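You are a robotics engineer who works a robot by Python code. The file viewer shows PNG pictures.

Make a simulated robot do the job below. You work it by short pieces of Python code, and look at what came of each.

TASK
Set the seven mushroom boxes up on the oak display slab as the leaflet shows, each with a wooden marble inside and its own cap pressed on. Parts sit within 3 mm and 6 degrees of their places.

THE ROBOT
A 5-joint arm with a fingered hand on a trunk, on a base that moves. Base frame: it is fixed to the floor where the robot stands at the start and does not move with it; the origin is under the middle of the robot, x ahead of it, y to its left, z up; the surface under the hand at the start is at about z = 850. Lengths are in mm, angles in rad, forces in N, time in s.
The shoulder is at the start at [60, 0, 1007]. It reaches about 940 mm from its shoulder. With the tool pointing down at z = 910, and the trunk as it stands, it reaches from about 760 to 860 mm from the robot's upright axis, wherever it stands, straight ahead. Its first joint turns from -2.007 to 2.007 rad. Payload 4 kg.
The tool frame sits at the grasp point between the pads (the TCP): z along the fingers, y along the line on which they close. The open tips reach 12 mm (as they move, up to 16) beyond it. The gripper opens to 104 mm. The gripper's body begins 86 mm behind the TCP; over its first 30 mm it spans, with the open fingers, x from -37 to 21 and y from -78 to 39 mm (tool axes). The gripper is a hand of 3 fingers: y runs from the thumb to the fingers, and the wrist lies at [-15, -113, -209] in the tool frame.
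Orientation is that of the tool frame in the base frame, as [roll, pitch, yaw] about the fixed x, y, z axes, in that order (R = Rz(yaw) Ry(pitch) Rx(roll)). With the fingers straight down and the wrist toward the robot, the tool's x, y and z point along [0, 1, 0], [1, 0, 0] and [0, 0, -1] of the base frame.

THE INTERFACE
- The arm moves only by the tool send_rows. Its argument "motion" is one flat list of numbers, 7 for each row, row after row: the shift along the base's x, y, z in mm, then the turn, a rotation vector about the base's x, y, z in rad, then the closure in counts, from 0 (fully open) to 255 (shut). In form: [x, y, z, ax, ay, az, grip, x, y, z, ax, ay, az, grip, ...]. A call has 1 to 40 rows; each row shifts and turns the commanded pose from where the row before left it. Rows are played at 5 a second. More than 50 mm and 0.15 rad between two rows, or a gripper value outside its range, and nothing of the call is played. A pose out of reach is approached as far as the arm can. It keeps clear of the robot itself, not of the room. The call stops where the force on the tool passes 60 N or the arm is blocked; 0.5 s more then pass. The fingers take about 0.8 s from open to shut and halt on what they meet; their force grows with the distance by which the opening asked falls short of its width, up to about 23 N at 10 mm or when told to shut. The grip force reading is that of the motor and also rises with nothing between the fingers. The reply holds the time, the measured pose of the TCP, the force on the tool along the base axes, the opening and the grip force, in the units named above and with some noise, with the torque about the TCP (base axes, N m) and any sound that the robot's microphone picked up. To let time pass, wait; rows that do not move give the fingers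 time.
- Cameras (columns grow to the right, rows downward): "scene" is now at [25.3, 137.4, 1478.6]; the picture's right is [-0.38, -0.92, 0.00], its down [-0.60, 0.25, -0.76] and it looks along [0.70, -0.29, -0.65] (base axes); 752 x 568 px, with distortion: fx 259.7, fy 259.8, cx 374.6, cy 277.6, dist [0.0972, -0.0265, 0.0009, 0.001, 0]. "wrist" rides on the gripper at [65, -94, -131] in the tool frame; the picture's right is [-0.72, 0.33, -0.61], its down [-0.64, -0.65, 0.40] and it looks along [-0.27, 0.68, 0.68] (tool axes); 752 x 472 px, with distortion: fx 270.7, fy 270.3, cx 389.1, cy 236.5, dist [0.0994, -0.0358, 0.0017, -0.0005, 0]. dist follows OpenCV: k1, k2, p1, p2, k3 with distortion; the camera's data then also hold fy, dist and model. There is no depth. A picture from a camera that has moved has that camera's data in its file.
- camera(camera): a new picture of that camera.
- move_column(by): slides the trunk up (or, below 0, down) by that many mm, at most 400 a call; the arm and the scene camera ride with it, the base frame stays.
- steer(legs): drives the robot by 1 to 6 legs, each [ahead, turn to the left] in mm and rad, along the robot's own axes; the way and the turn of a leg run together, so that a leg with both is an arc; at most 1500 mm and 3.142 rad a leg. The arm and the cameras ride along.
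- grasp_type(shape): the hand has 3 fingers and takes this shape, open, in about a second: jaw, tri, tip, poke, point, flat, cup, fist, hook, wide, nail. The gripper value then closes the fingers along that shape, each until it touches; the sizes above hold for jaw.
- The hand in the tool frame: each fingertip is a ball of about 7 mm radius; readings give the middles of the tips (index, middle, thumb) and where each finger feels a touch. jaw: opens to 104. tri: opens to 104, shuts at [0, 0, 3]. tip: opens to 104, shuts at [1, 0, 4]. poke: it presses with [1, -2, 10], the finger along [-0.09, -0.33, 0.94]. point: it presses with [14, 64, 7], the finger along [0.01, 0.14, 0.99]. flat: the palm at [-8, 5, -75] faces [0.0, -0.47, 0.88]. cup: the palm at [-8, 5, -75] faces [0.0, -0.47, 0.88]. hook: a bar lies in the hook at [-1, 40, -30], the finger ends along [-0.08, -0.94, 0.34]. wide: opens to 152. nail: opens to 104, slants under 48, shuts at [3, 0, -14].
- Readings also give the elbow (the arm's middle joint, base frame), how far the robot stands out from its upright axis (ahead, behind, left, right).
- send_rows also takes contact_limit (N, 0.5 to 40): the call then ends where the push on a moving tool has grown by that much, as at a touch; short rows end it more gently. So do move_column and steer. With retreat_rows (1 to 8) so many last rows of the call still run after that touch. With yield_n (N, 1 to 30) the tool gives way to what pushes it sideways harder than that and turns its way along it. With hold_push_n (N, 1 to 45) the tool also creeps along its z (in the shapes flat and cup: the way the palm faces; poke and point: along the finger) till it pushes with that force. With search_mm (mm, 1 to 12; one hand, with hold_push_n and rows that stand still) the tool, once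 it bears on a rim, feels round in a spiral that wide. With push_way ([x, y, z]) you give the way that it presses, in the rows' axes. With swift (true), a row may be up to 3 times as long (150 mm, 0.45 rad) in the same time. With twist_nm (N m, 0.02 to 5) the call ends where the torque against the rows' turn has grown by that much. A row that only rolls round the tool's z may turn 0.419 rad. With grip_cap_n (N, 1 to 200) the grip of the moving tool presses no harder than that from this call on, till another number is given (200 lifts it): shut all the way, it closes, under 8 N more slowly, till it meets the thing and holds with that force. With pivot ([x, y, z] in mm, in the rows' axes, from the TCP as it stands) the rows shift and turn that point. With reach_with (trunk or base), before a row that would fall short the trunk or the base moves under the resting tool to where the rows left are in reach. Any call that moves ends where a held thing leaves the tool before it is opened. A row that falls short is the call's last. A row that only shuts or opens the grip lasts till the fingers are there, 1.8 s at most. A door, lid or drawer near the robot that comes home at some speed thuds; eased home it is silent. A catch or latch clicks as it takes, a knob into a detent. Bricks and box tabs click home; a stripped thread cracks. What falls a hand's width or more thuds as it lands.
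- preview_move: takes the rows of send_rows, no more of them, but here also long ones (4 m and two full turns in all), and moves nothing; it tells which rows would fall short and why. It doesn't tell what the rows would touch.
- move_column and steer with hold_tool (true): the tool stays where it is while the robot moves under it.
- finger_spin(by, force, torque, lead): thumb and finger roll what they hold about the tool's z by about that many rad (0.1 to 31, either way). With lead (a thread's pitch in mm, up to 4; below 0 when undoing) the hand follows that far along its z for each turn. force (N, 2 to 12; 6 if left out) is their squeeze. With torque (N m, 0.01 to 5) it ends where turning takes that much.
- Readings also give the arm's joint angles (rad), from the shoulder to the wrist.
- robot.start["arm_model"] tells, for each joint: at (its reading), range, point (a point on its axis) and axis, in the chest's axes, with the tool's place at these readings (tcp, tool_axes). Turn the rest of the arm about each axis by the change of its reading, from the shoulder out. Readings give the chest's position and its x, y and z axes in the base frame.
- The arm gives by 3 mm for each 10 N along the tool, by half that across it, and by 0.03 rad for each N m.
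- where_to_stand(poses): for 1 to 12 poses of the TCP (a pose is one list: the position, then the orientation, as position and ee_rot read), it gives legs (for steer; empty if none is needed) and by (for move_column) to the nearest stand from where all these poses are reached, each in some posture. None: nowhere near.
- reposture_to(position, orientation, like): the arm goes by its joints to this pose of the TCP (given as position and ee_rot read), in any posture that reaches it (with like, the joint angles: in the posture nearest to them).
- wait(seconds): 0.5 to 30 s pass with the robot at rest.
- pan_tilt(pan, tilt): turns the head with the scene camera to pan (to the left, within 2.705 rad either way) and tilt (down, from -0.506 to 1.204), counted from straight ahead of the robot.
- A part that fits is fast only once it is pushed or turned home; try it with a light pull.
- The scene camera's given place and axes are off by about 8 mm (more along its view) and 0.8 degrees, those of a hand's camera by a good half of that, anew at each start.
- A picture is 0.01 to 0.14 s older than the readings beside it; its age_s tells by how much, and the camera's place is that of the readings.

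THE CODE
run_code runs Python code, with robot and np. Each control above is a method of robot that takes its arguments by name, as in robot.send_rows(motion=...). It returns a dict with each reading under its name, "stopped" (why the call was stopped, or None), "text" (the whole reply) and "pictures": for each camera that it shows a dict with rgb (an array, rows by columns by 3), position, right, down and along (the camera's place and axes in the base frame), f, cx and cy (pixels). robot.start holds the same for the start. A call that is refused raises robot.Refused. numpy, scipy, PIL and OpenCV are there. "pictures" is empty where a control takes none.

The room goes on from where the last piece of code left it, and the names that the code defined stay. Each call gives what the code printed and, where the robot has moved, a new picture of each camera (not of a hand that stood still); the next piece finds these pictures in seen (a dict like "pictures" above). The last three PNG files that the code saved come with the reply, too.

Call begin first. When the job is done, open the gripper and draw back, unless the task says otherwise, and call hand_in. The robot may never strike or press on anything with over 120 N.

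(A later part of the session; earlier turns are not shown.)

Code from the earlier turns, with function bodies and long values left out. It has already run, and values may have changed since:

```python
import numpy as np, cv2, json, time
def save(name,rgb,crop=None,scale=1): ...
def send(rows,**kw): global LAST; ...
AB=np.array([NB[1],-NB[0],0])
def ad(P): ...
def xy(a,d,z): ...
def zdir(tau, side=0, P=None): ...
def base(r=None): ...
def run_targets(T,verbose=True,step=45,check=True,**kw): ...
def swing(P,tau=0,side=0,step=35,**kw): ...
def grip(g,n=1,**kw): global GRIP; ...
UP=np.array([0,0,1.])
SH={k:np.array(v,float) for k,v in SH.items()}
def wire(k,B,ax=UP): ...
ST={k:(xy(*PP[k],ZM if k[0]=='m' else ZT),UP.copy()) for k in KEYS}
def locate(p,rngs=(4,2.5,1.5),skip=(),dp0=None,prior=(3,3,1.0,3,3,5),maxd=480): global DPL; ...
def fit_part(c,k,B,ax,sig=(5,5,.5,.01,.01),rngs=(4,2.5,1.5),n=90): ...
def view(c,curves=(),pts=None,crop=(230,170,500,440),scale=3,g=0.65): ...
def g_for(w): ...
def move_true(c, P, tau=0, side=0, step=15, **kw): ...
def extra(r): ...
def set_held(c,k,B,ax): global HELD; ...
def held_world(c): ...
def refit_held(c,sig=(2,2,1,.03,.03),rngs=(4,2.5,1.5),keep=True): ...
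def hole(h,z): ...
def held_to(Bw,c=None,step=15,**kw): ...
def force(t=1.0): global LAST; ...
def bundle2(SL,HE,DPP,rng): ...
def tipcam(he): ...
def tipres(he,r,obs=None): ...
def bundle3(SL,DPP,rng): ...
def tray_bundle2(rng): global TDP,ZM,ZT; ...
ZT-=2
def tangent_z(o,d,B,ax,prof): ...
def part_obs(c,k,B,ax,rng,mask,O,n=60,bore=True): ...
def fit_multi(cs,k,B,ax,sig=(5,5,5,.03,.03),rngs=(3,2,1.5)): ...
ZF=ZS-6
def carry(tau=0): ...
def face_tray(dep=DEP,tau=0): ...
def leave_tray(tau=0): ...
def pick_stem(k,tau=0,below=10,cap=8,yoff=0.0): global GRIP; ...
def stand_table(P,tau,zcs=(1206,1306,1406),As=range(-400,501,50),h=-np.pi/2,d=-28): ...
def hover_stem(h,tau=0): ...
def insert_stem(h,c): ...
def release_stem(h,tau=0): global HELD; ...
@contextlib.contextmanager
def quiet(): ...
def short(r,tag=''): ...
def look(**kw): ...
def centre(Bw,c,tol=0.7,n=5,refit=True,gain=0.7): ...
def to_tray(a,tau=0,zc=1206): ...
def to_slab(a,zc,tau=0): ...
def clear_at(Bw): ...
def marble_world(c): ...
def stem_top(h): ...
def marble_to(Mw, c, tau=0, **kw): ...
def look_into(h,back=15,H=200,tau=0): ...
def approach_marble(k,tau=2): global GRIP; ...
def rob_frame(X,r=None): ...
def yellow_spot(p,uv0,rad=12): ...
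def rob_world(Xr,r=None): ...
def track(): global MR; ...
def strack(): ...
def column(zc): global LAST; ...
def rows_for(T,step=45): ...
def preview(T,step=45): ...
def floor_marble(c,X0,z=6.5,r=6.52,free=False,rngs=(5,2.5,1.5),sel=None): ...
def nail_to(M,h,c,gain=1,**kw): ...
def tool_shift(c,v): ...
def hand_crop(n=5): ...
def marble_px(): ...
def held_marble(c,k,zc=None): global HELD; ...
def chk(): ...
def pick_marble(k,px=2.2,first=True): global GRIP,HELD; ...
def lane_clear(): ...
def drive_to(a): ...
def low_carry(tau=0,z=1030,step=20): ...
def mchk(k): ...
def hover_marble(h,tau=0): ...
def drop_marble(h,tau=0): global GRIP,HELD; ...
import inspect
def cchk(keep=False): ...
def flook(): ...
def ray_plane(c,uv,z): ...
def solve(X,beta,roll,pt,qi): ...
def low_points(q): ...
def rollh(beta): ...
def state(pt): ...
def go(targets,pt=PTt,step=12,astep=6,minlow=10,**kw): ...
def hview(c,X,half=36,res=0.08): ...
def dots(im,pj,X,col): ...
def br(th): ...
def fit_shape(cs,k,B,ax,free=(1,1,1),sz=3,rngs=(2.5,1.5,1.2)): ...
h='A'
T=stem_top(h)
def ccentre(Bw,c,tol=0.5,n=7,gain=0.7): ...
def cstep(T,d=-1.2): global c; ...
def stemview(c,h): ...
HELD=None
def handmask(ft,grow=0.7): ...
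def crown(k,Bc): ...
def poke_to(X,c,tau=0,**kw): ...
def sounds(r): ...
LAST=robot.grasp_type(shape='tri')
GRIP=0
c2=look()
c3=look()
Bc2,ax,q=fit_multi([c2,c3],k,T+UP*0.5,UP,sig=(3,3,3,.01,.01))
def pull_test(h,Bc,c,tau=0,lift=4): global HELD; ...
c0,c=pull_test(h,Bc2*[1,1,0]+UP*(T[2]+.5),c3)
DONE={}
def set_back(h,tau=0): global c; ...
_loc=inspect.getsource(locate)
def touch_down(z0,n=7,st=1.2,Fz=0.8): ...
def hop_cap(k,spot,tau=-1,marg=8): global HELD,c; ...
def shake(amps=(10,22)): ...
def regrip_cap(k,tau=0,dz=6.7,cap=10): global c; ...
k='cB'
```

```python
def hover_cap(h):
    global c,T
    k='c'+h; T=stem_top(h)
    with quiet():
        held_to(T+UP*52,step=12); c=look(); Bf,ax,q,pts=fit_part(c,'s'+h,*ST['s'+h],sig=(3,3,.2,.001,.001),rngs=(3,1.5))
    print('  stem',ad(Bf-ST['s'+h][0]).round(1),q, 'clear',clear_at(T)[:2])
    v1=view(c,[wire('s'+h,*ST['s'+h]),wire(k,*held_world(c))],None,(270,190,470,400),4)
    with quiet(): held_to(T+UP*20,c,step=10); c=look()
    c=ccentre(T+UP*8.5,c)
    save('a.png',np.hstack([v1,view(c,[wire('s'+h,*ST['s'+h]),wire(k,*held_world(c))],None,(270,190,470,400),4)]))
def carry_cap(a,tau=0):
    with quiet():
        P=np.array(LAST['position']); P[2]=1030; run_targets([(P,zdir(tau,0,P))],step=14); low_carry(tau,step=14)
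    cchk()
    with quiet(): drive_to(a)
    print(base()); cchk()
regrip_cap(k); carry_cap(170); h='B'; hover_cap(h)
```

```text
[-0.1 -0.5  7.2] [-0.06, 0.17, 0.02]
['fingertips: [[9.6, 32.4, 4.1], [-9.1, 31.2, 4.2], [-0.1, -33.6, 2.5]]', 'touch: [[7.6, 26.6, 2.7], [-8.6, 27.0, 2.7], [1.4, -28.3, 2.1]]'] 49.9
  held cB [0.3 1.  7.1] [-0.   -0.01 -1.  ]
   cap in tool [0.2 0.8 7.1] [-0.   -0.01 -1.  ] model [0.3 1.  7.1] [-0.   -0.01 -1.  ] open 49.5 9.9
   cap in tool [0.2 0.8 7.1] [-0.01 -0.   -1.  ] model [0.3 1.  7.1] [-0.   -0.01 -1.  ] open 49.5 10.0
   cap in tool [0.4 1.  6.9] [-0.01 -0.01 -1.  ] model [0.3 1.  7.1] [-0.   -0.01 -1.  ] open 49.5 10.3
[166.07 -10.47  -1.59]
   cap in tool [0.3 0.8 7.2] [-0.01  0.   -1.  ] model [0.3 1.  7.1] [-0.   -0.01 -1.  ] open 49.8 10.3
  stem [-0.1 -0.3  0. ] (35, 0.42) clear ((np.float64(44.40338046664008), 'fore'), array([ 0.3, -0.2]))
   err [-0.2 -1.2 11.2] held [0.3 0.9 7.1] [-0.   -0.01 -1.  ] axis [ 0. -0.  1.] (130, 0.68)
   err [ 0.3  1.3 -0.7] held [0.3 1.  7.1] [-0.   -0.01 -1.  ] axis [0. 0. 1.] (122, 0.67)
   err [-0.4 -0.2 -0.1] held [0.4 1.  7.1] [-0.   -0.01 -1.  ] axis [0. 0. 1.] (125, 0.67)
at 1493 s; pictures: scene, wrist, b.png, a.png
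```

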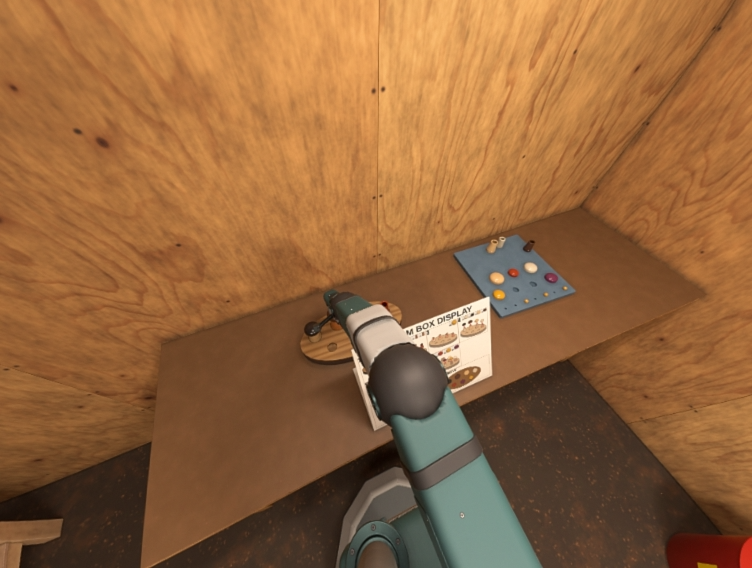

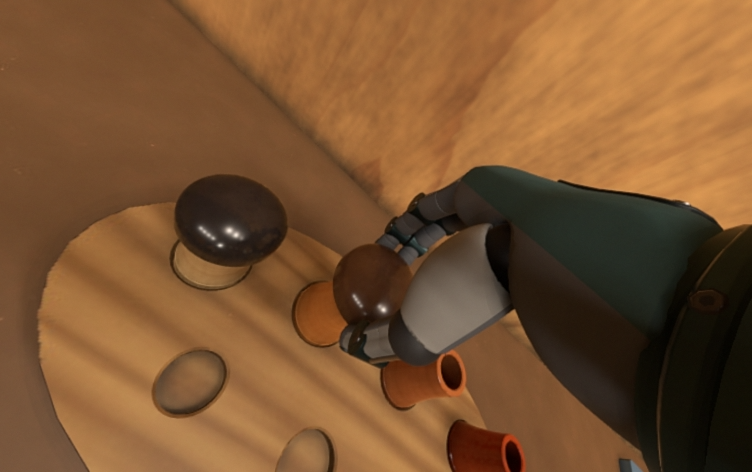

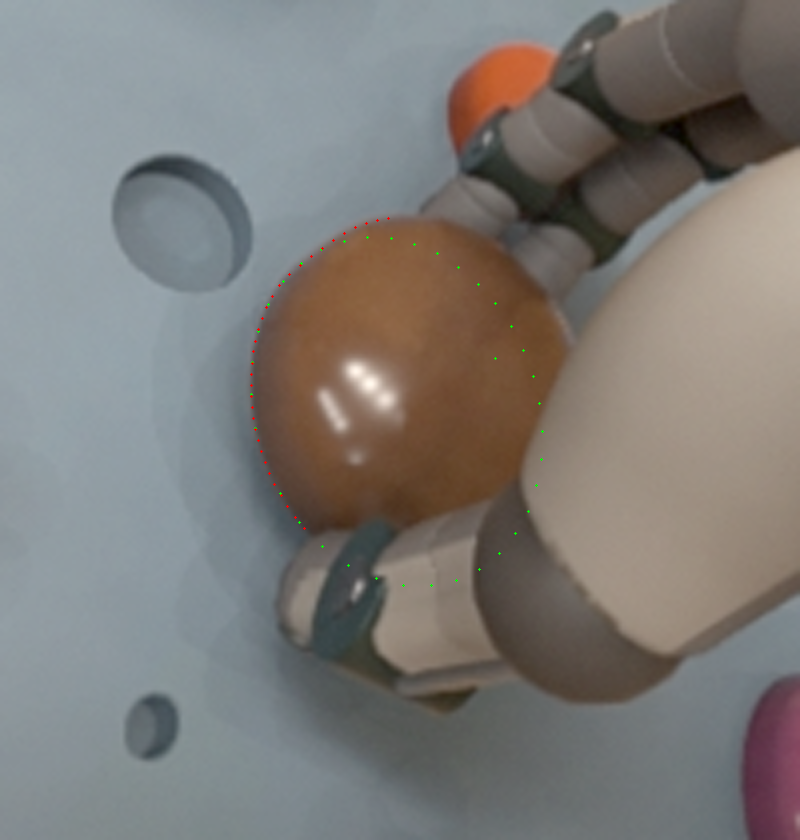

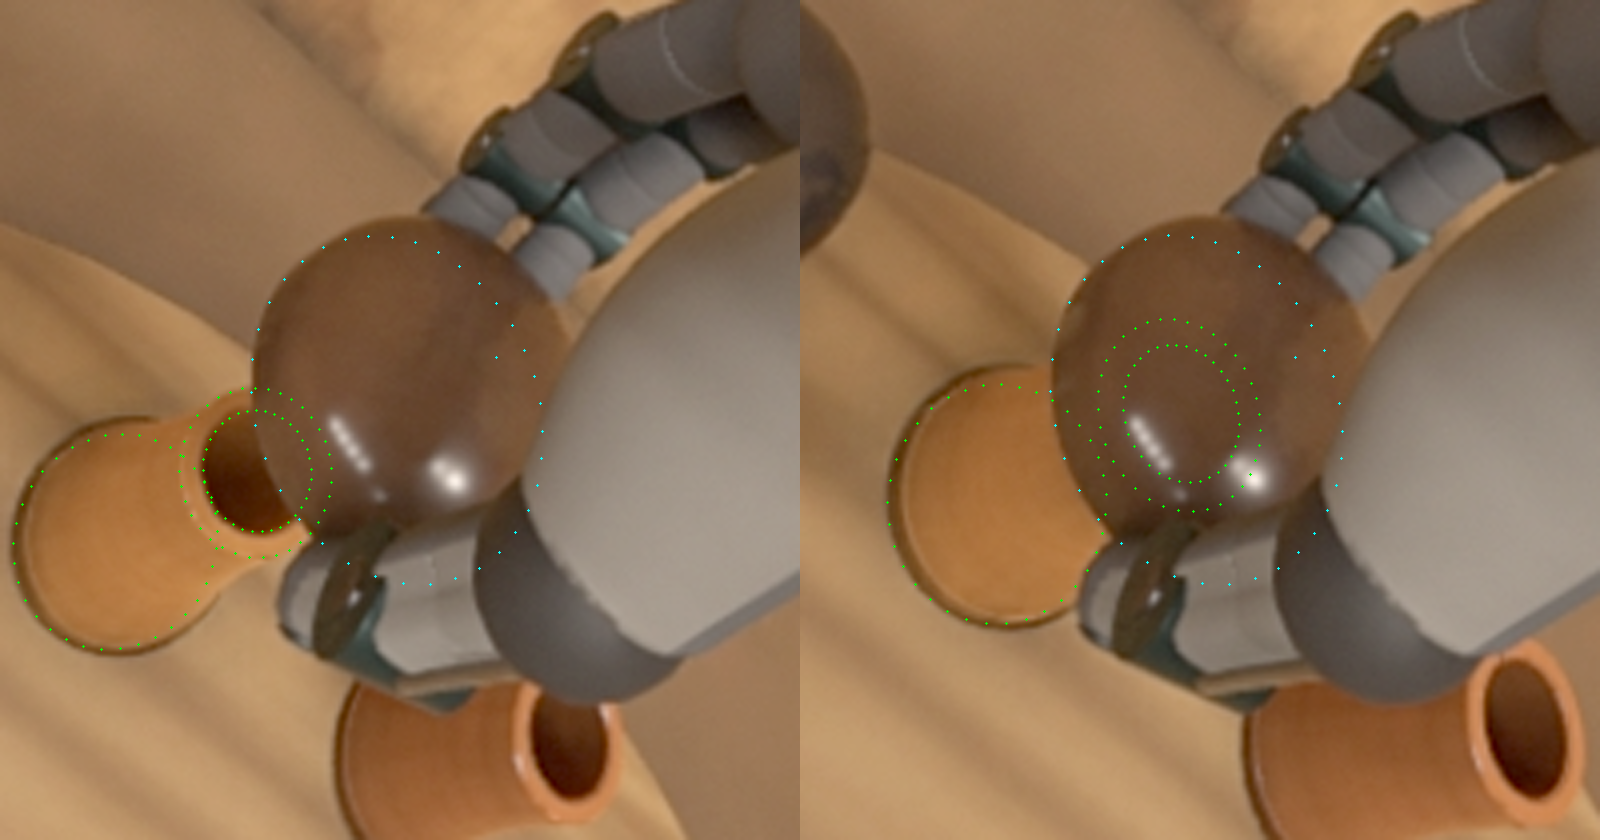

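```python
PK=np.array([3.3,3.0,11.0])
def insert_cap(h):
    global c
    T=stem_top(h)
    for i in range(16):
        F=cstep(T); e=held_world(c)[0]-T
        if F[2]>1.5:
            if e[2]<2.2: return True
            send([[-e[0]*.7,-e[1]*.7,2.4,0,0,0,GRIP]])
        elif e[2]>5.5 and np.linalg.norm(e[:2])>0.9: send([[-e[0]*.6,-e[1]*.6,0,0,0,0,GRIP]])
    return False
def press_cap(h,tau=0,Fmax=18):
    global c,HELD,LAST,GRIP
    k='c'+h; T=stem_top(h)
    with quiet():
        grip(g_for(2*SH[k][0]+1),2); grip(g_for(2*SH[k][0]+14),2); HELD=None
        c1=look(); move_true(c1,c1['P']+UP*32,tau,step=10); c2=look()
        move_true(c2,c2['P']+UP*35,tau); c3=look()
    Bc,ax,q=fit_multi([c1,c2,c3],k,T+UP*0.7,UP,sig=(3,3,1,.03,.03)); print('CAP',ad(Bc-T).round(1),ad(ax).round(3),q); assert abs(Bc[2]-T[2])<2.5 and ax[2]>0.997
    LAST=robot.grasp_type(shape='poke'); GRIP=0; Cr=crown(k,Bc)
    with quiet():
        c=look(); poke_to(Cr+UP*15,c,tau,step=12); c=look(); poke_to(Cr+UP*5,c,tau,step=6); c=look()
        e=c['P']+c['R']@PK-Cr
        if np.linalg.norm(e[:2])>0.8: send([[-e[0]*.8,-e[1]*.8,0,0,0,0,GRIP]])
    for i in range(18):
        r=send([[0,0,-1.5,0,0,0,GRIP]]); s=sounds(r); F=force(0.5); s+=sounds(LAST)
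        if F[2]>1:
            with quiet(): c=look()
            print('  ',ad(c['P']+c['R']@PK-Cr).round(1),F,[l for l in extra(LAST) if 'touch' in l],s)
        if F[2]>Fmax or s or np.linalg.norm(F[:2])>0.25*F[2]+1.5: break
    force(0.6); send([[0,0,3,0,0,0,GRIP]]*4+[[0,0,10,0,0,0,GRIP]]*4)
    LAST=robot.grasp_type(shape='tri'); GRIP=0; grip(g_for(2*SH[k][0]+10),3)
    with quiet(): c2=look(); move_true(c2,T+UP*32,tau,step=10); c3=look()
    Bc2,ax,q=fit_multi([c2,c3],k,T+UP*0.7,UP,sig=(3,3,.5,.01,.01)); print('CAP',ad(Bc2-T).round(1),ad(ax).round(3),q); c=c3
    return Bc2*[1,1,0]+UP*(T[2]+.6)
ok=insert_cap(h)
if ok: Bc=press_cap(h); c0,c=pull_test(h,Bc,c)
```

```text
model [-0.3  0.1  7. ] seen [-0.3  0.1  7. ] F [-0.06 -0.41 -0.22] [-0.01, 0.0, -0.01] 49.8 []
  model [-0.3  0.4  5.6] seen [-0.3  0.4  5.6] F [ 0.03 -0.01 -0.4 ] [-0.01, -0.01, 0.03] 49.8 []
  model [-0.6  0.1  4.3] seen [-0.6  0.   4.3] F [-0.32 -0.73 -0.41] [0.02, 0.01, 0.01] 49.8 []
  model [-1.5  1.1  3.8] seen [-1.5  1.1  3.8] F [-0.03 -0.31 -0.11] [0.0, 0.0, 0.01] 49.8 []
  model [-1.9  0.9  2.8] seen [-1.9  0.9  2.8] F [-0.5  -0.01 -0.55] [-0.02, 0.01, -0.02] 49.8 []
  model [-1.8  1.1  2.6] seen [-1.8  1.1  2.6] F [-0.13 -0.11 -0.34] [0.01, 0.01, 0.0] 49.8 []
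  model [-2.2  0.5  1.6] seen [-2.7  0.6  1.5] F [ 0.26 -0.45  0.45] [0.0, 0.02, 0.04] 49.0 []
  model [-1.2  0.4  1. ] seen [-1.7  0.6  1. ] F [-0.52 -0.55  2.78] [0.04, 0.03, -0.01] 49.1 []
CAP [-1.6 -0.1  1.8] [-0.01  0.01  1.  ] (136, 0.5, [0.35, 0.13, 0.51, 1.82, 1.3])
   [-1.8  0.3  0.9] [-0.28  0.09  3.24] ['touch: [[5.2, 4.0, 10.6], -, -]'] []
   [-1.6  0.   1.3] [-1.28  0.31  3.58] ['touch: [[4.9, 3.2, 11.3], -, -]'] []
   [-1.5 -0.1  0.9] [-1.62  0.2   9.08] ['touch: [[5.3, 4.7, 10.9], -, -]'] []
   [-1.4  0.6  0.7] [-2.09 -0.09 10.77] ['touch: [[4.6, 2.8, 11.4], -, -]'] []
   [-1.3  0.8  0.5] [-3.1   0.3  14.98] ['touch: [[5.0, 2.7, 10.6], -, -]'] []
   [-0.6  1.6 -2. ] [ 2.58  1.74 14.17] ['touch: [[6.7, -10.5, 6.2], -, -]'] []
   [-0.9  3.5 -1. ] [ 2.7   1.   15.67] ['touch: [[6.5, -5.5, 8.3], -, -]'] []
   [-1.4  3.5 -1.1] [ 3.16  0.96 17.05] ['touch: [[6.0, -5.9, 8.0], -, -]'] []
   [-1.7  4.  -2. ] [ 4.14  0.53 20.19] ['touch: [[6.8, -6.1, 7.0], -, -]'] []
CAP [-1.1 -0.1  1.1] [-0. -0.  1.] (98, 0.51, [0.26, 0.13, 0.39, 0.95, 0.86])
  look [178.9, 700.6, 961.1] dp [0.2, 0.6, 0.2] (122, 0.68) F [0.0, 0.09, -0.3]
  look [181.0, 702.2, 961.0] dp [-1.0, 0.3, -0.5] (118, 0.66) F [0.02, 0.09, -0.38]
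['fingertips: [[9.2, 29.9, 3.6], [-8.5, 30.2, 4.1], [0.3, -35.8, 3.1]]', 'touch: [[8.9, 26.1, 2.9], [-7.5, 25.1, 2.8], [0.8, -29.1, 1.7]]']
  look [180.9, 702.3, 960.7] dp [-1.0, 0.4, -0.6] (119, 0.67) F [-0.13, -0.12, -0.09]
  look [182.0, 701.7, 964.8] dp [0.4, 0.2, -0.2] (120, 0.64) F [0.44, 0.1, -0.4]
lift 4.1 [ 0.34  0.19 -0.54]
at 1551 s; pictures: scene, wrist, a.png
```

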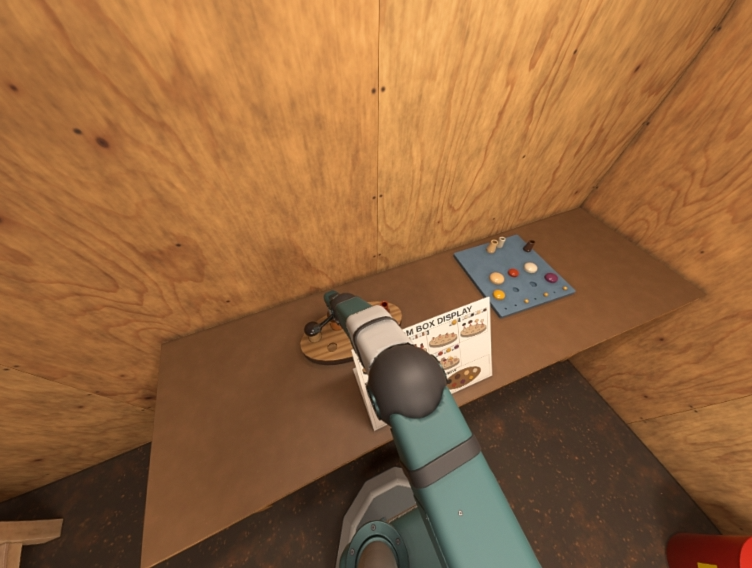

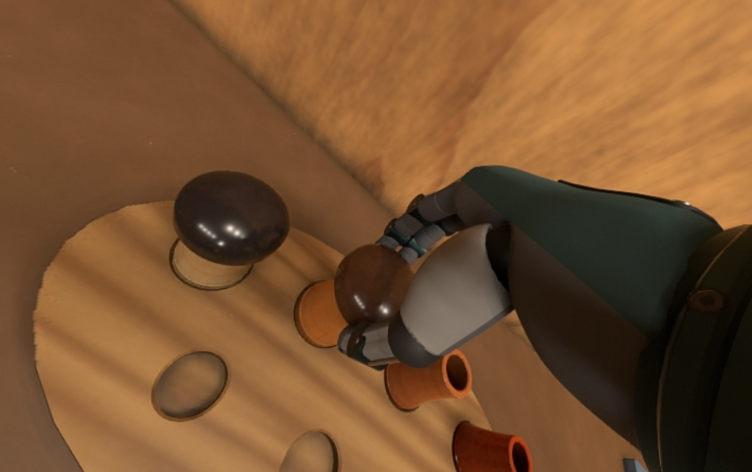

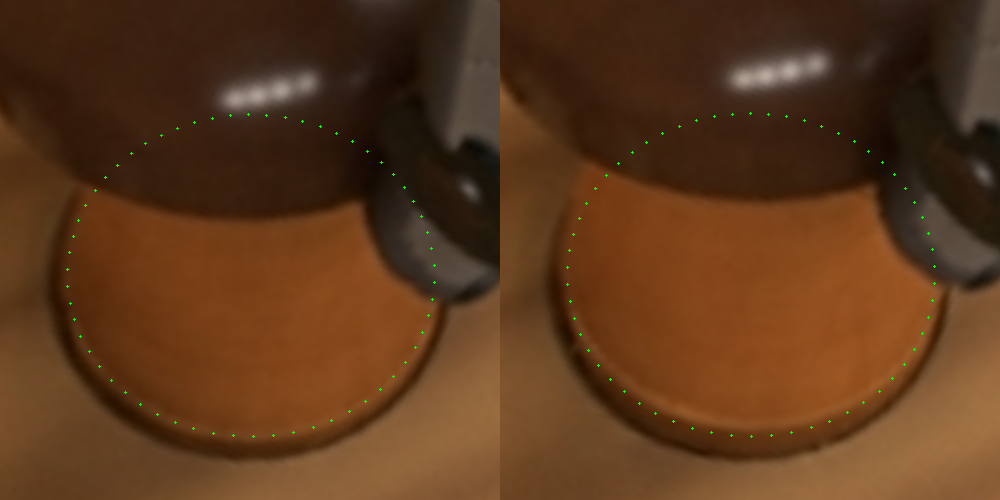

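```python
set_back('B'); ims_prev=None
k='cC'; low_carry(); 
with quiet(): drive_to(858-60)
print(base()); hop_cap(k,(862,700))
```

```text
963.2 [ 0.1   0.18 -0.5 ]
    962.1 [ 0.61  0.05 -0.45]
    962.0 [ 0.48  0.47 -0.53]
    961.5 [0.59 0.88 1.54]
  look [182.5, 701.2, 959.4] dp [-0.8, 0.2, -0.2] (121, 0.7) F [0.24, 0.02, 0.23]
[cl 67] ad[182.9, 702.9, 992.6] t 1559.1 z 992.6 F [0.5, 0.0, -0.3] open 69.3 gf 0.0  
  look [182.8, 702.4, 992.4] dp [-0.6, -0.0, 0.1] (133, 0.63) F [-0.04, -0.3, 0.4]
[cl 88] ad[225.7, 700.4, 1016.9] t 1560.9 z 1016.9 F [-0.6, -0.6, 0.3] open 69.3 gf 0.1  
  look [226.7, 700.1, 1016.9] dp [-0.2, -1.0, 0.3] (161, 0.66) F [-0.21, 0.35, 0.04]
CAP B off the seat axis [-0.3 -0.5  1.3] [-0.  0.  1.] (140, 0.63, [0.31, 0.12, 0.48, 1.5, 1.17])
[cl 83] ad[240.0, 690.0, 1031.2] t 1562.1 z 1031.2 F [-0.5, 0.1, 0.1] open 69.3 gf 0.0  
[797.67 -20.88  -1.59]
   touched 4 [0.73 0.05 2.33] ['touch: [-, -, [2.5, -42.8, 11.0]]']
  look [856.3, 658.8, 879.5] dp [-0.7, 0.3, -0.6] (84, 0.47) F [0.8, 0.04, 2.75]
   tcp over tray 10.7
['fingertips: [[8.9, 30.5, 4.1], [-8.2, 29.8, 3.3], [0.0, -34.9, 2.7]]', 'touch: [[8.2, 24.5, 4.7], [-7.4, 24.1, 3.9], [0.6, -32.5, 6.5]]'] 48.3
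  held cC [-1.4 -0.8 10.8] [ 0.01  0.01 -1.  ]
  look [856.9, 658.5, 889.3] dp [-0.1, 0.8, -0.9] (70, 0.49) F [-0.37, -0.11, -0.58]
  fit (37, 0.14) base [858.4 657.9 878.5] axis [ 0.   -0.01  1.  ]
[cl 208] ad[859.9, 699.6, 891.0] t 1585.5 z 891.0 F [-0.4, -0.7, -0.5] open 47.4 gf 6.7  
   touched 3 [-0.51 -0.48  1.48] ['touch: [[8.0, 25.1, 4.8], [-8.7, 25.4, 4.6], [-1.8, -28.2, 4.4]]']
  look [858.6, 700.1, 885.9] dp [-0.1, 0.2, -0.4] (44, 0.52) F [-0.12, -0.16, 0.73]
   cap base over tray 6.3
  look [858.7, 700.2, 885.5] dp [-0.1, 0.2, -0.4] (43, 0.54) F [0.11, 0.04, 0.17]
   stands [860.6 699.9 875. ] (43, 0.16)
at 1593 s; pictures: scene, wrist, a.png
```

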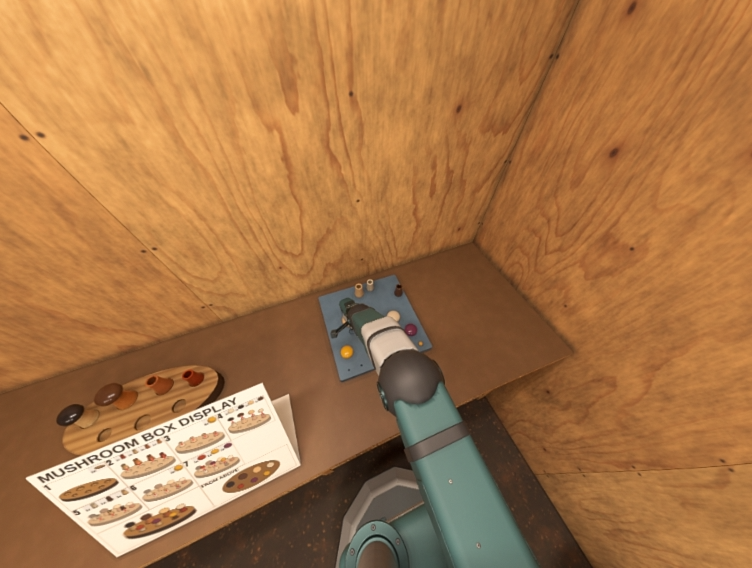

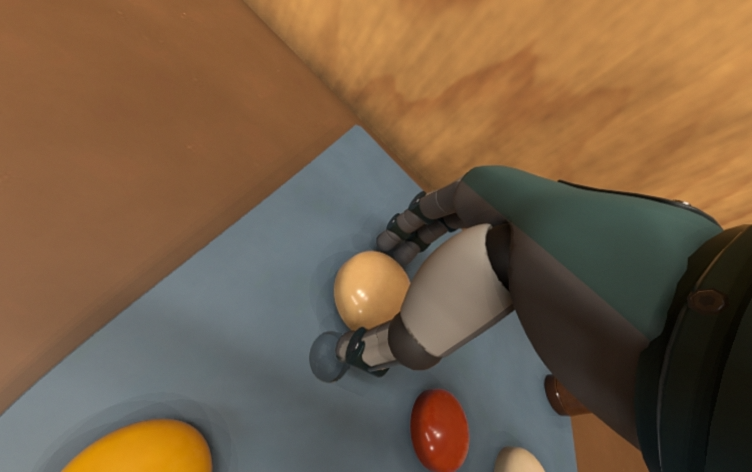

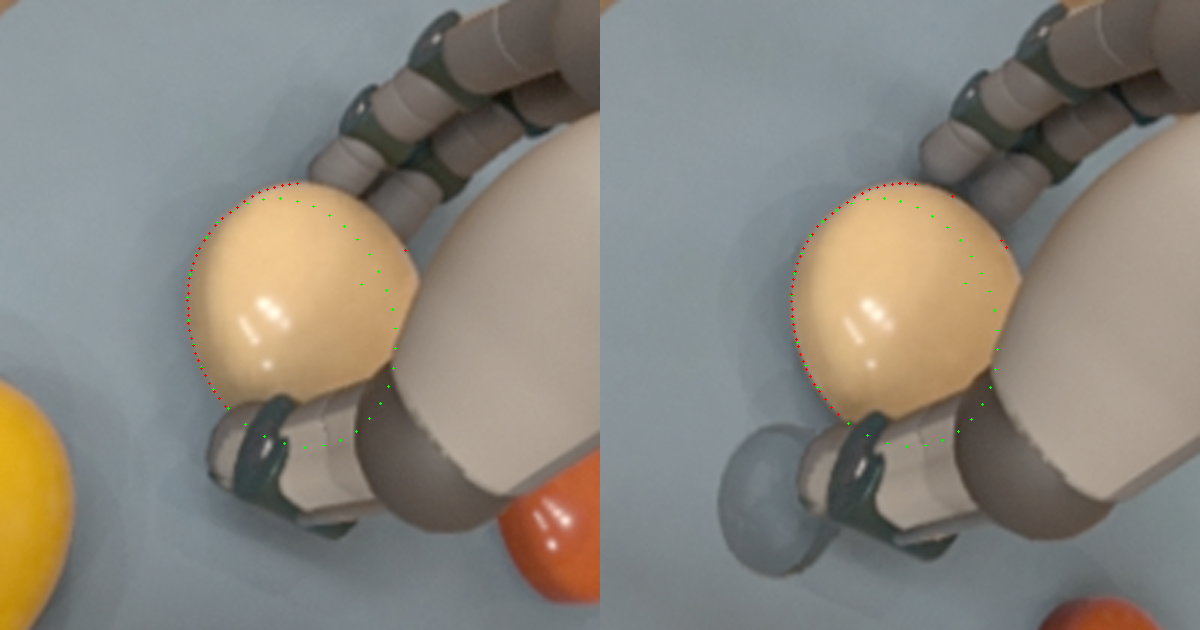

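```python
regrip_cap(k); carry_cap(250); h='C'; hover_cap(h); ok=insert_cap(h); print(ok)
```

```text
[0.4 0.1 6.5] [-0.23, 0.07, 0.01]
['fingertips: [[9.3, 30.9, 4.2], [-8.7, 29.9, 4.9], [-0.2, -32.3, 3.2]]', 'touch: [[7.4, 26.6, 2.9], [-8.4, 26.5, 2.7], [0.4, -26.6, 0.9]]'] 47.5
  held cC [0.5 1.7 6.7] [-0.  0. -1.]
   cap in tool [0.7 1.7 6.5] [-0.02 -0.01 -1.  ] model [0.5 1.7 6.7] [-0.  0. -1.] open 47.3 10.0
   cap in tool [0.6 1.5 6.5] [-0.02 -0.01 -1.  ] model [0.5 1.7 6.7] [-0.  0. -1.] open 47.4 10.0
   cap in tool [0.6 1.6 6.5] [-0.01 -0.01 -1.  ] model [0.5 1.7 6.7] [-0.  0. -1.] open 47.4 10.2
[251.58 -13.55  -1.56]
   cap in tool [0.7 1.7 6.6] [-0.02 -0.01 -1.  ] model [0.5 1.7 6.7] [-0.  0. -1.] open 47.4 10.4
  stem [0. 0. 0.] (39, 0.42) clear ((np.float64(38.650845058926286), 'fore'), array([-0.1, -0.2]))
   err [ 0.8 -0.7 11.2] held [0.6 1.6 6.7] [-0.  0. -1.] axis [ 0. -0.  1.] (131, 0.7)
   err [-0.9 -0.2 -0.3] held [0.6 1.6 6.6] [-0.  0. -1.] axis [0.   0.01 1.  ] (126, 0.65)
   err [ 0.1 -0.3 -0.7] held [0.5 1.6 6.6] [-0.  0. -1.] axis [0.   0.01 1.  ] (128, 0.66)
  model [1.1 0.5 5.8] seen [1.  0.5 5.8] F [ 0.07  0.11 -0.05] [-0.01, -0.02, -0.02] 47.4 []
  model [-0.4  0.6  4.8] seen [-0.4  0.6  4.8] F [ 0.28 -0.33 -0.34] [0.0, 0.05, 0.02] 47.4 []
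  model [-0.   0.4  3.9] seen [-0.   0.4  3.9] F [ 0.36 -0.37 -0.02] [0.01, 0.0, 0.0] 47.4 []
  model [-0.5 -0.2  2.6] seen [-0.5 -0.2  2.6] F [0.42 0.07 0.07] [-0.01, -0.01, 0.01] 47.4 []
  model [-0.4 -0.2  2.6] seen [-0.4 -0.2  2.6] F [-0.15 -0.28 -0.13] [0.02, 0.01, 0.01] 47.4 []
  model [-0.8 -0.6  1.4] seen [-0.8 -0.5  1.4] F [ 0.05  0.08 -0.31] [-0.02, 0.0, -0.01] 47.4 []
  model [-0.8 -0.1 -0.1] seen [-0.8 -0.2 -0.1] F [0.31 0.1  0.02] [-0.03, 0.01, 0.0] 47.6 []
  model [-0.7 -0.  -0.4] seen [-0.8 -0.1 -0.4] F [-0.13 -0.41  2.39] [0.01, 0.0, 0.03] 47.6 []
True
at 1628 s; pictures: scene, wrist, b.png, a.png
```

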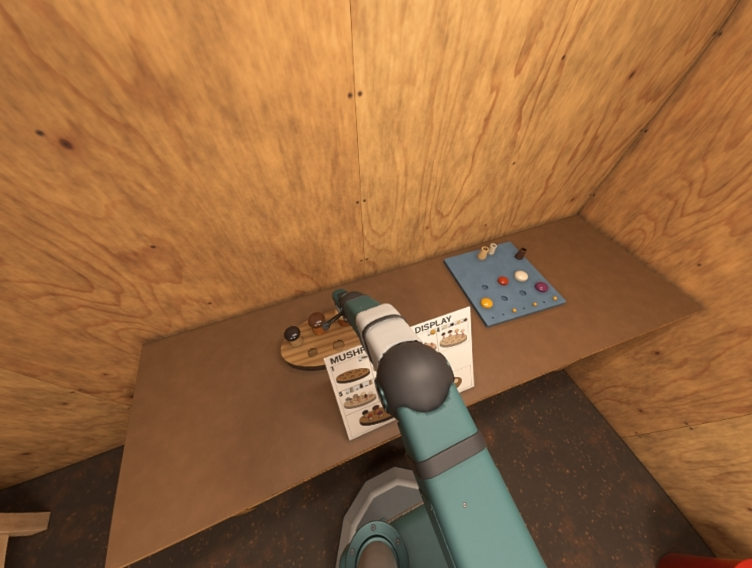

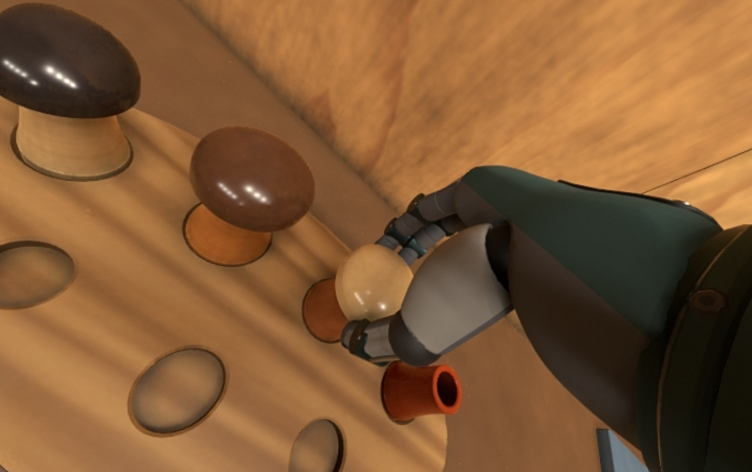

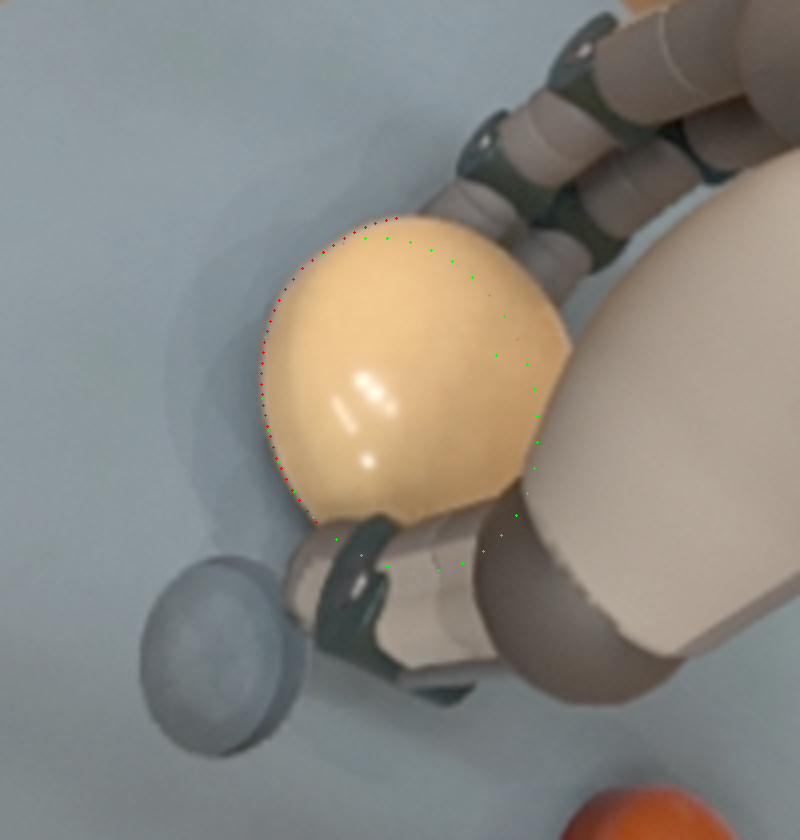

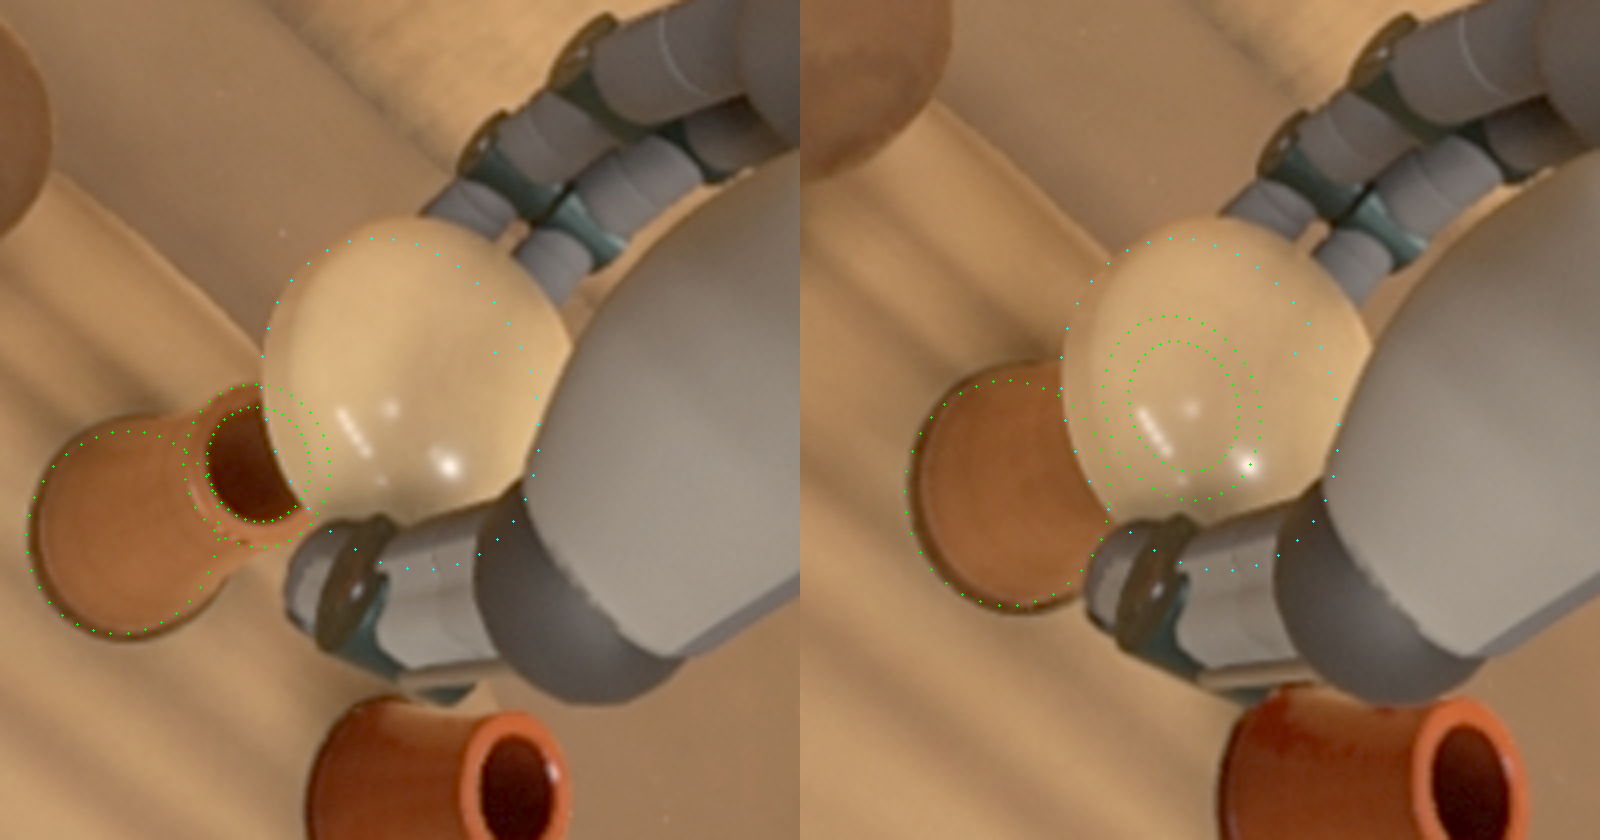

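```python
def let_go(h,tau=0):
    global c,HELD
    k='c'+h; T=stem_top(h)
    with quiet():
        grip(g_for(2*SH[k][0]+1),2); grip(g_for(2*SH[k][0]+14),2); HELD=None
        c1=look(); move_true(c1,c1['P']+UP*32,tau,step=10); c2=look()
        move_true(c2,c2['P']+UP*15,tau); c3=look(); c=c3
    Bc,ax,q=fit_multi([c1,c2,c3],k,T+UP*0.7,UP,sig=(3,3,.7,.03,.03)); print('CAP',ad(Bc-T).round(1),ad(ax).round(3),q); assert abs(Bc[2]-T[2])<2.5 and ax[2]>0.997
    return Bc
def press3(h,Bc,tau=0,Fmax=18,pk=(0,1.0,11)):
    global c,PK
    k='c'+h; Cr=crown(k,Bc); PK=np.array(pk,float)
    grip(255,4,grip_cap_n=15); print(LAST['fingertips'],LAST['grip_force'])
    with quiet():
        c=look(); poke_to(Cr+UP*5,c,tau,step=6); c=look()
        for i in range(3):
            e=c['P']+c['R']@PK-Cr
            if np.linalg.norm(e[:2])<0.8: break
            send([[-e[0]*.7,-e[1]*.7,0,0,0,0,GRIP]]); c=look()
    for i in range(18):
        r=send([[0,0,-1.5,0,0,0,GRIP]]); s=sounds(r); F=force(0.5); s+=sounds(LAST)
        if F[2]>1:
            with quiet(): c=look()
            print('  ',ad(c['P']+c['R']@PK-Cr).round(1),F,LAST['opening'],[l for l in extra(LAST) if 'touch' in l],s)
        if F[2]>Fmax or s or np.linalg.norm(F[:2])>0.2*F[2]+1.5: break
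    v=view(c,[wire(k,Bc)],None,(270,190,470,400),4); save('b.png',v)
    force(0.6); send([[0,0,3,0,0,0,GRIP]]*4+[[0,0,8,0,0,0,GRIP]]*1)
    T=stem_top(h); grip(g_for(2*SH[k][0]+10),4)
    with quiet(): c2=look(); move_true(c2,T+UP*32,tau,step=10); c3=look()
    Bc2,ax,q=fit_multi([c2,c3],k,T+UP*0.7,UP,sig=(3,3,.5,.01,.01)); print('CAP',ad(Bc2-T).round(1),ad(ax).round(3),q); c=c3
    return Bc2*[1,1,0]+UP*(T[2]+.6)
Bc=let_go(h); Bc=press3(h,Bc); c0,c=pull_test(h,Bc,c)
```

```text
CAP [-0.9 -0.6  1.4] [-0.02 -0.03  1.  ] (149, 0.46, [0.34, 0.12, 0.45, 1.72, 1.25])
[[8.1, 2.6, 4.4], [-8.7, 1.6, 2.8], [-0.3, -4.3, 2.0]] 14.8
   [-0.3 -0.5  0.8] [-0.17  0.54  2.62] 0.2 [] []
   [-0.3 -0.   0.5] [-0.24  1.31  5.83] 0.2 [] []
   [-0.4 -0.2  0.4] [0.37 1.06 7.99] 0.2 ['touch: [[4.9, 1.3, 6.5], -, -]'] []
   [-0.6  0.1  0.4] [ 0.79  0.31 11.23] 0.2 ['touch: [[5.1, 2.2, 8.4], -, -]'] []
   [-1.1  0.4  0.2] [-0.36 -1.46 14.01] 0.2 ['touch: [[5.3, 2.3, 7.7], -, -]'] []
   [-1.3  0.6  0.1] [-0.13 -1.97 16.02] 0.2 ['touch: [[4.8, 1.5, 7.4], -, -]'] []
   [-1.4  0.7  0.1] [-1.13 -2.59 19.67] 0.2 ['touch: [[4.3, 1.8, 6.8], -, [1.4, -4.0, 5.7]]'] []
CAP [-0.9 -0.8  1.5] [-0.01 -0.01  1.  ] (115, 0.5, [0.29, 0.12, 0.37, 0.91, 0.83])
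  look [273.2, 699.1, 956.9] dp [1.0, -0.9, -1.0] (127, 0.69) F [-0.09, -0.1, 0.2]
  look [273.2, 699.8, 958.8] dp [-0.4, -1.0, -0.3] (124, 0.65) F [0.01, 0.13, 0.15]
['fingertips: [[8.6, 30.9, 4.7], [-8.9, 29.7, 4.2], [0.1, -31.9, 3.4]]', 'touch: [[8.3, 25.9, 2.7], [-8.3, 25.3, 2.7], [0.2, -26.8, 1.9]]']
  look [273.3, 699.8, 958.4] dp [-0.3, -0.9, -0.4] (122, 0.66) F [0.13, 0.73, -0.1]
  look [273.3, 700.5, 962.2] dp [-0.5, -0.9, -1.6] (120, 0.69) F [-0.27, 0.21, -0.57]
lift 3.8 [-0.35 -0.17 -0.42]
at 1667 s; pictures: scene, wrist, b.png, a.png
```

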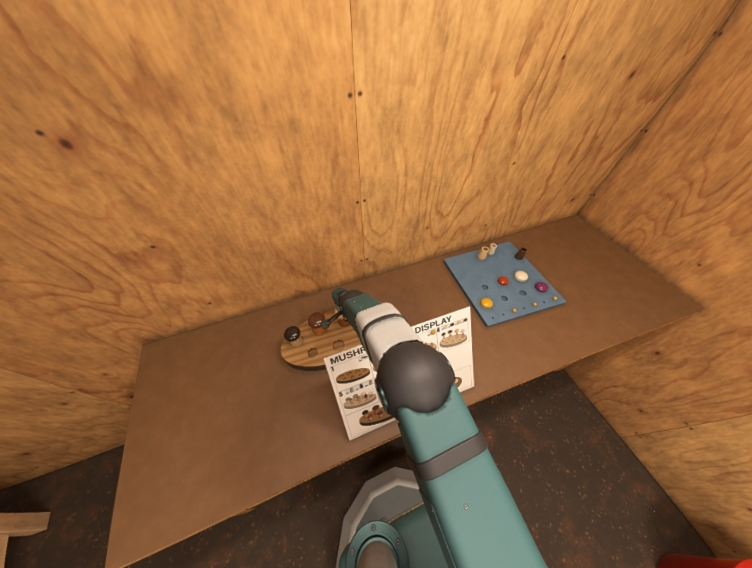

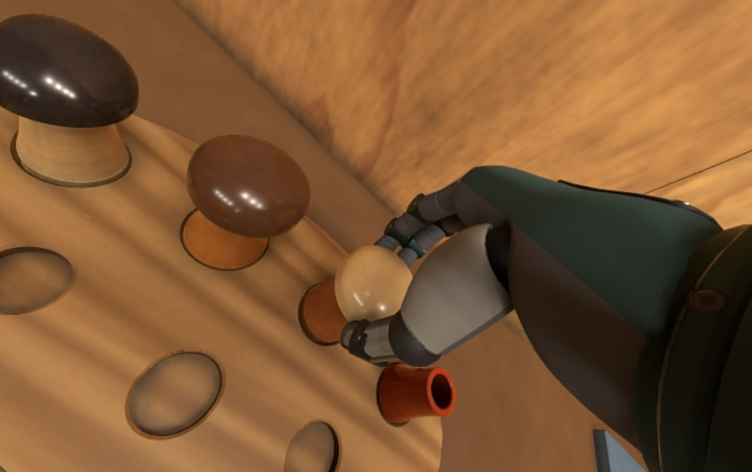

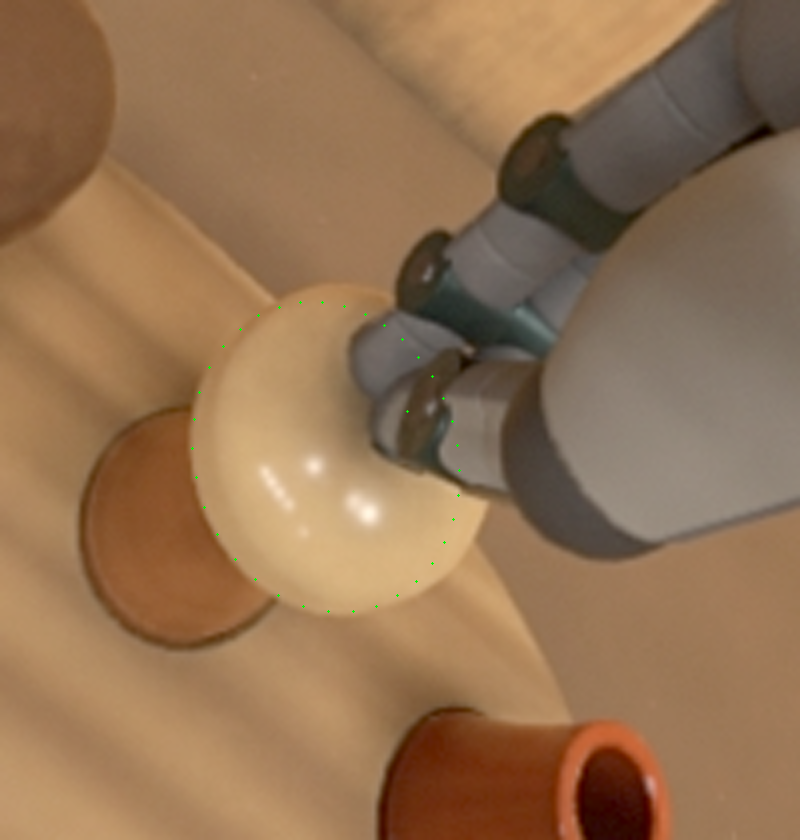

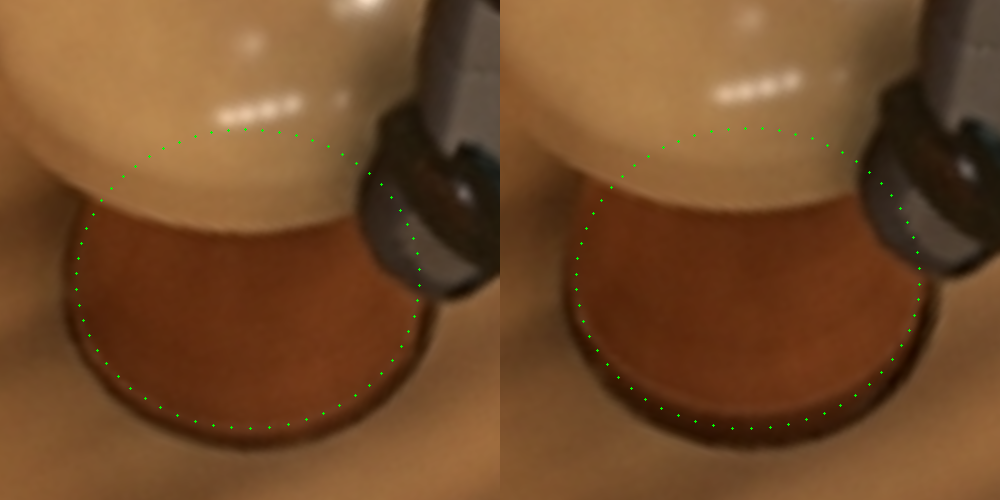

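```python
set_back('C'); v=None
k='cD'; low_carry(); 
with quiet(): drive_to(1020-60)
print(base()); hop_cap(k,(1005,688)); regrip_cap(k)
stand_table(stem_top('D')+UP*7,0,zcs=(1306,),As=range(200,551,50),d=-15)
```

```text
961.4 [-0.72 -0.19 -0.4 ]
    961.5 [ 0.16 -0.03 -0.59]
    960.0 [-0.07 -0.14 -0.92]
    959.8 [ 0.34 -0.19 -0.69]
    959.1 [ 0.6  -0.58  3.83]
  look [272.4, 699.4, 956.2] dp [0.2, -1.0, -1.0] (126, 0.69) F [-0.31, 0.17, 0.06]
[cl 64] ad[271.3, 698.6, 991.2] t 1677.3 z 991.2 F [0.1, -0.1, -0.2] open 64.6 gf 0.1  
  look [272.3, 698.8, 989.9] dp [0.5, -0.9, -0.8] (143, 0.66) F [0.18, -0.09, 0.11]
[cl 83] ad[315.2, 701.5, 1016.2] t 1679.1 z 1016.2 F [0.2, -0.1, 0.1] open 64.6 gf 0.1  
  look [315.3, 700.3, 1015.3] dp [-1.2, -0.3, -0.7] (140, 0.69) F [0.23, 0.3, -0.12]
CAP C off the seat axis [-1.6 -1.1  2.9] [-0.01 -0.02  1.  ] (158, 0.48, [0.28, 0.11, 0.41, 1.42, 1.11])
[cl 78] ad[304.7, 685.1, 1027.6] t 1680.3 z 1027.6 F [0.1, 0.2, -0.1] open 64.6 gf 0.0  
[957.92 -19.32  -1.57]
   touched 3 [0.37 0.22 5.4 ] ['touch: [-, -, [3.3, -39.8, 12.2]]']
  look [1020.7, 651.1, 880.2] dp [-1.5, 0.7, 0.1] (98, 0.51) F [0.33, -0.5, 3.41]
   tcp over tray 11.4
['fingertips: [[9.1, 26.3, 3.3], [-9.2, 25.3, 3.4], [-0.2, -32.7, 3.0]]', 'touch: [[8.5, 20.9, 4.8], [-8.1, 20.8, 5.5], [1.7, -31.0, 8.3]]'] 41.9
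  held cD [ 0.2 -1.7 11.8] [ 0.    0.01 -1.  ]
  look [1021.9, 650.7, 890.1] dp [-1.0, 0.3, -1.2] (89, 0.59) F [0.13, -0.01, -0.09]
  fit (40, 0.21) base [1021.3  649.4  878.3] axis [ 0.   -0.02  1.  ]
[cl 336] ad[1004.3, 690.3, 890.1] t 1703.3 z 890.1 F [0.5, -0.1, 1.1] open 41.8 gf 7.0  
   touched 3 [0.   0.18 2.68] ['touch: [[7.7, 21.4, 5.5], [-8.1, 19.3, 5.5], [0.8, -27.2, 4.6]]']
  look [1004.7, 690.6, 885.7] dp [-0.6, -1.5, -0.2] (69, 0.57) F [-0.15, -0.62, 2.41]
   cap base over tray 5.1
  look [1004.8, 690.6, 884.8] dp [0.1, -0.1, -0.8] (69, 0.61) F [-0.1, -0.26, -0.26]
   stands [1003.9  689.8  875. ] (46, 0.21)
    [-0.3  0.3  6.8] [-0.21, -0.03, 0.44]
['fingertips: [[8.5, 27.8, 3.1], [-7.9, 28.1, 3.8], [0.2, -29.9, 3.0]]', 'touch: [[7.7, 22.9, 3.2], [-7.5, 23.1, 3.5], [0.5, -24.0, 2.4]]'] 41.7
  held cD [0.1 1.  6.5] [ 0.  0. -1.]
   cap in tool [0.1 1.  6.4] [-0.  0. -1.] model [0.1 1.  6.5] [ 0.  0. -1.] open 41.6 10.7
   cap in tool [-0.2  0.9  6.4] [-0.01 -0.   -1.  ] model [0.1 1.  6.5] [ 0.  0. -1.] open 41.5 10.8
1306   24   24   25   25   26   27   27   28
at 1717 s; pictures: scene, wrist, a.png, b.png
```

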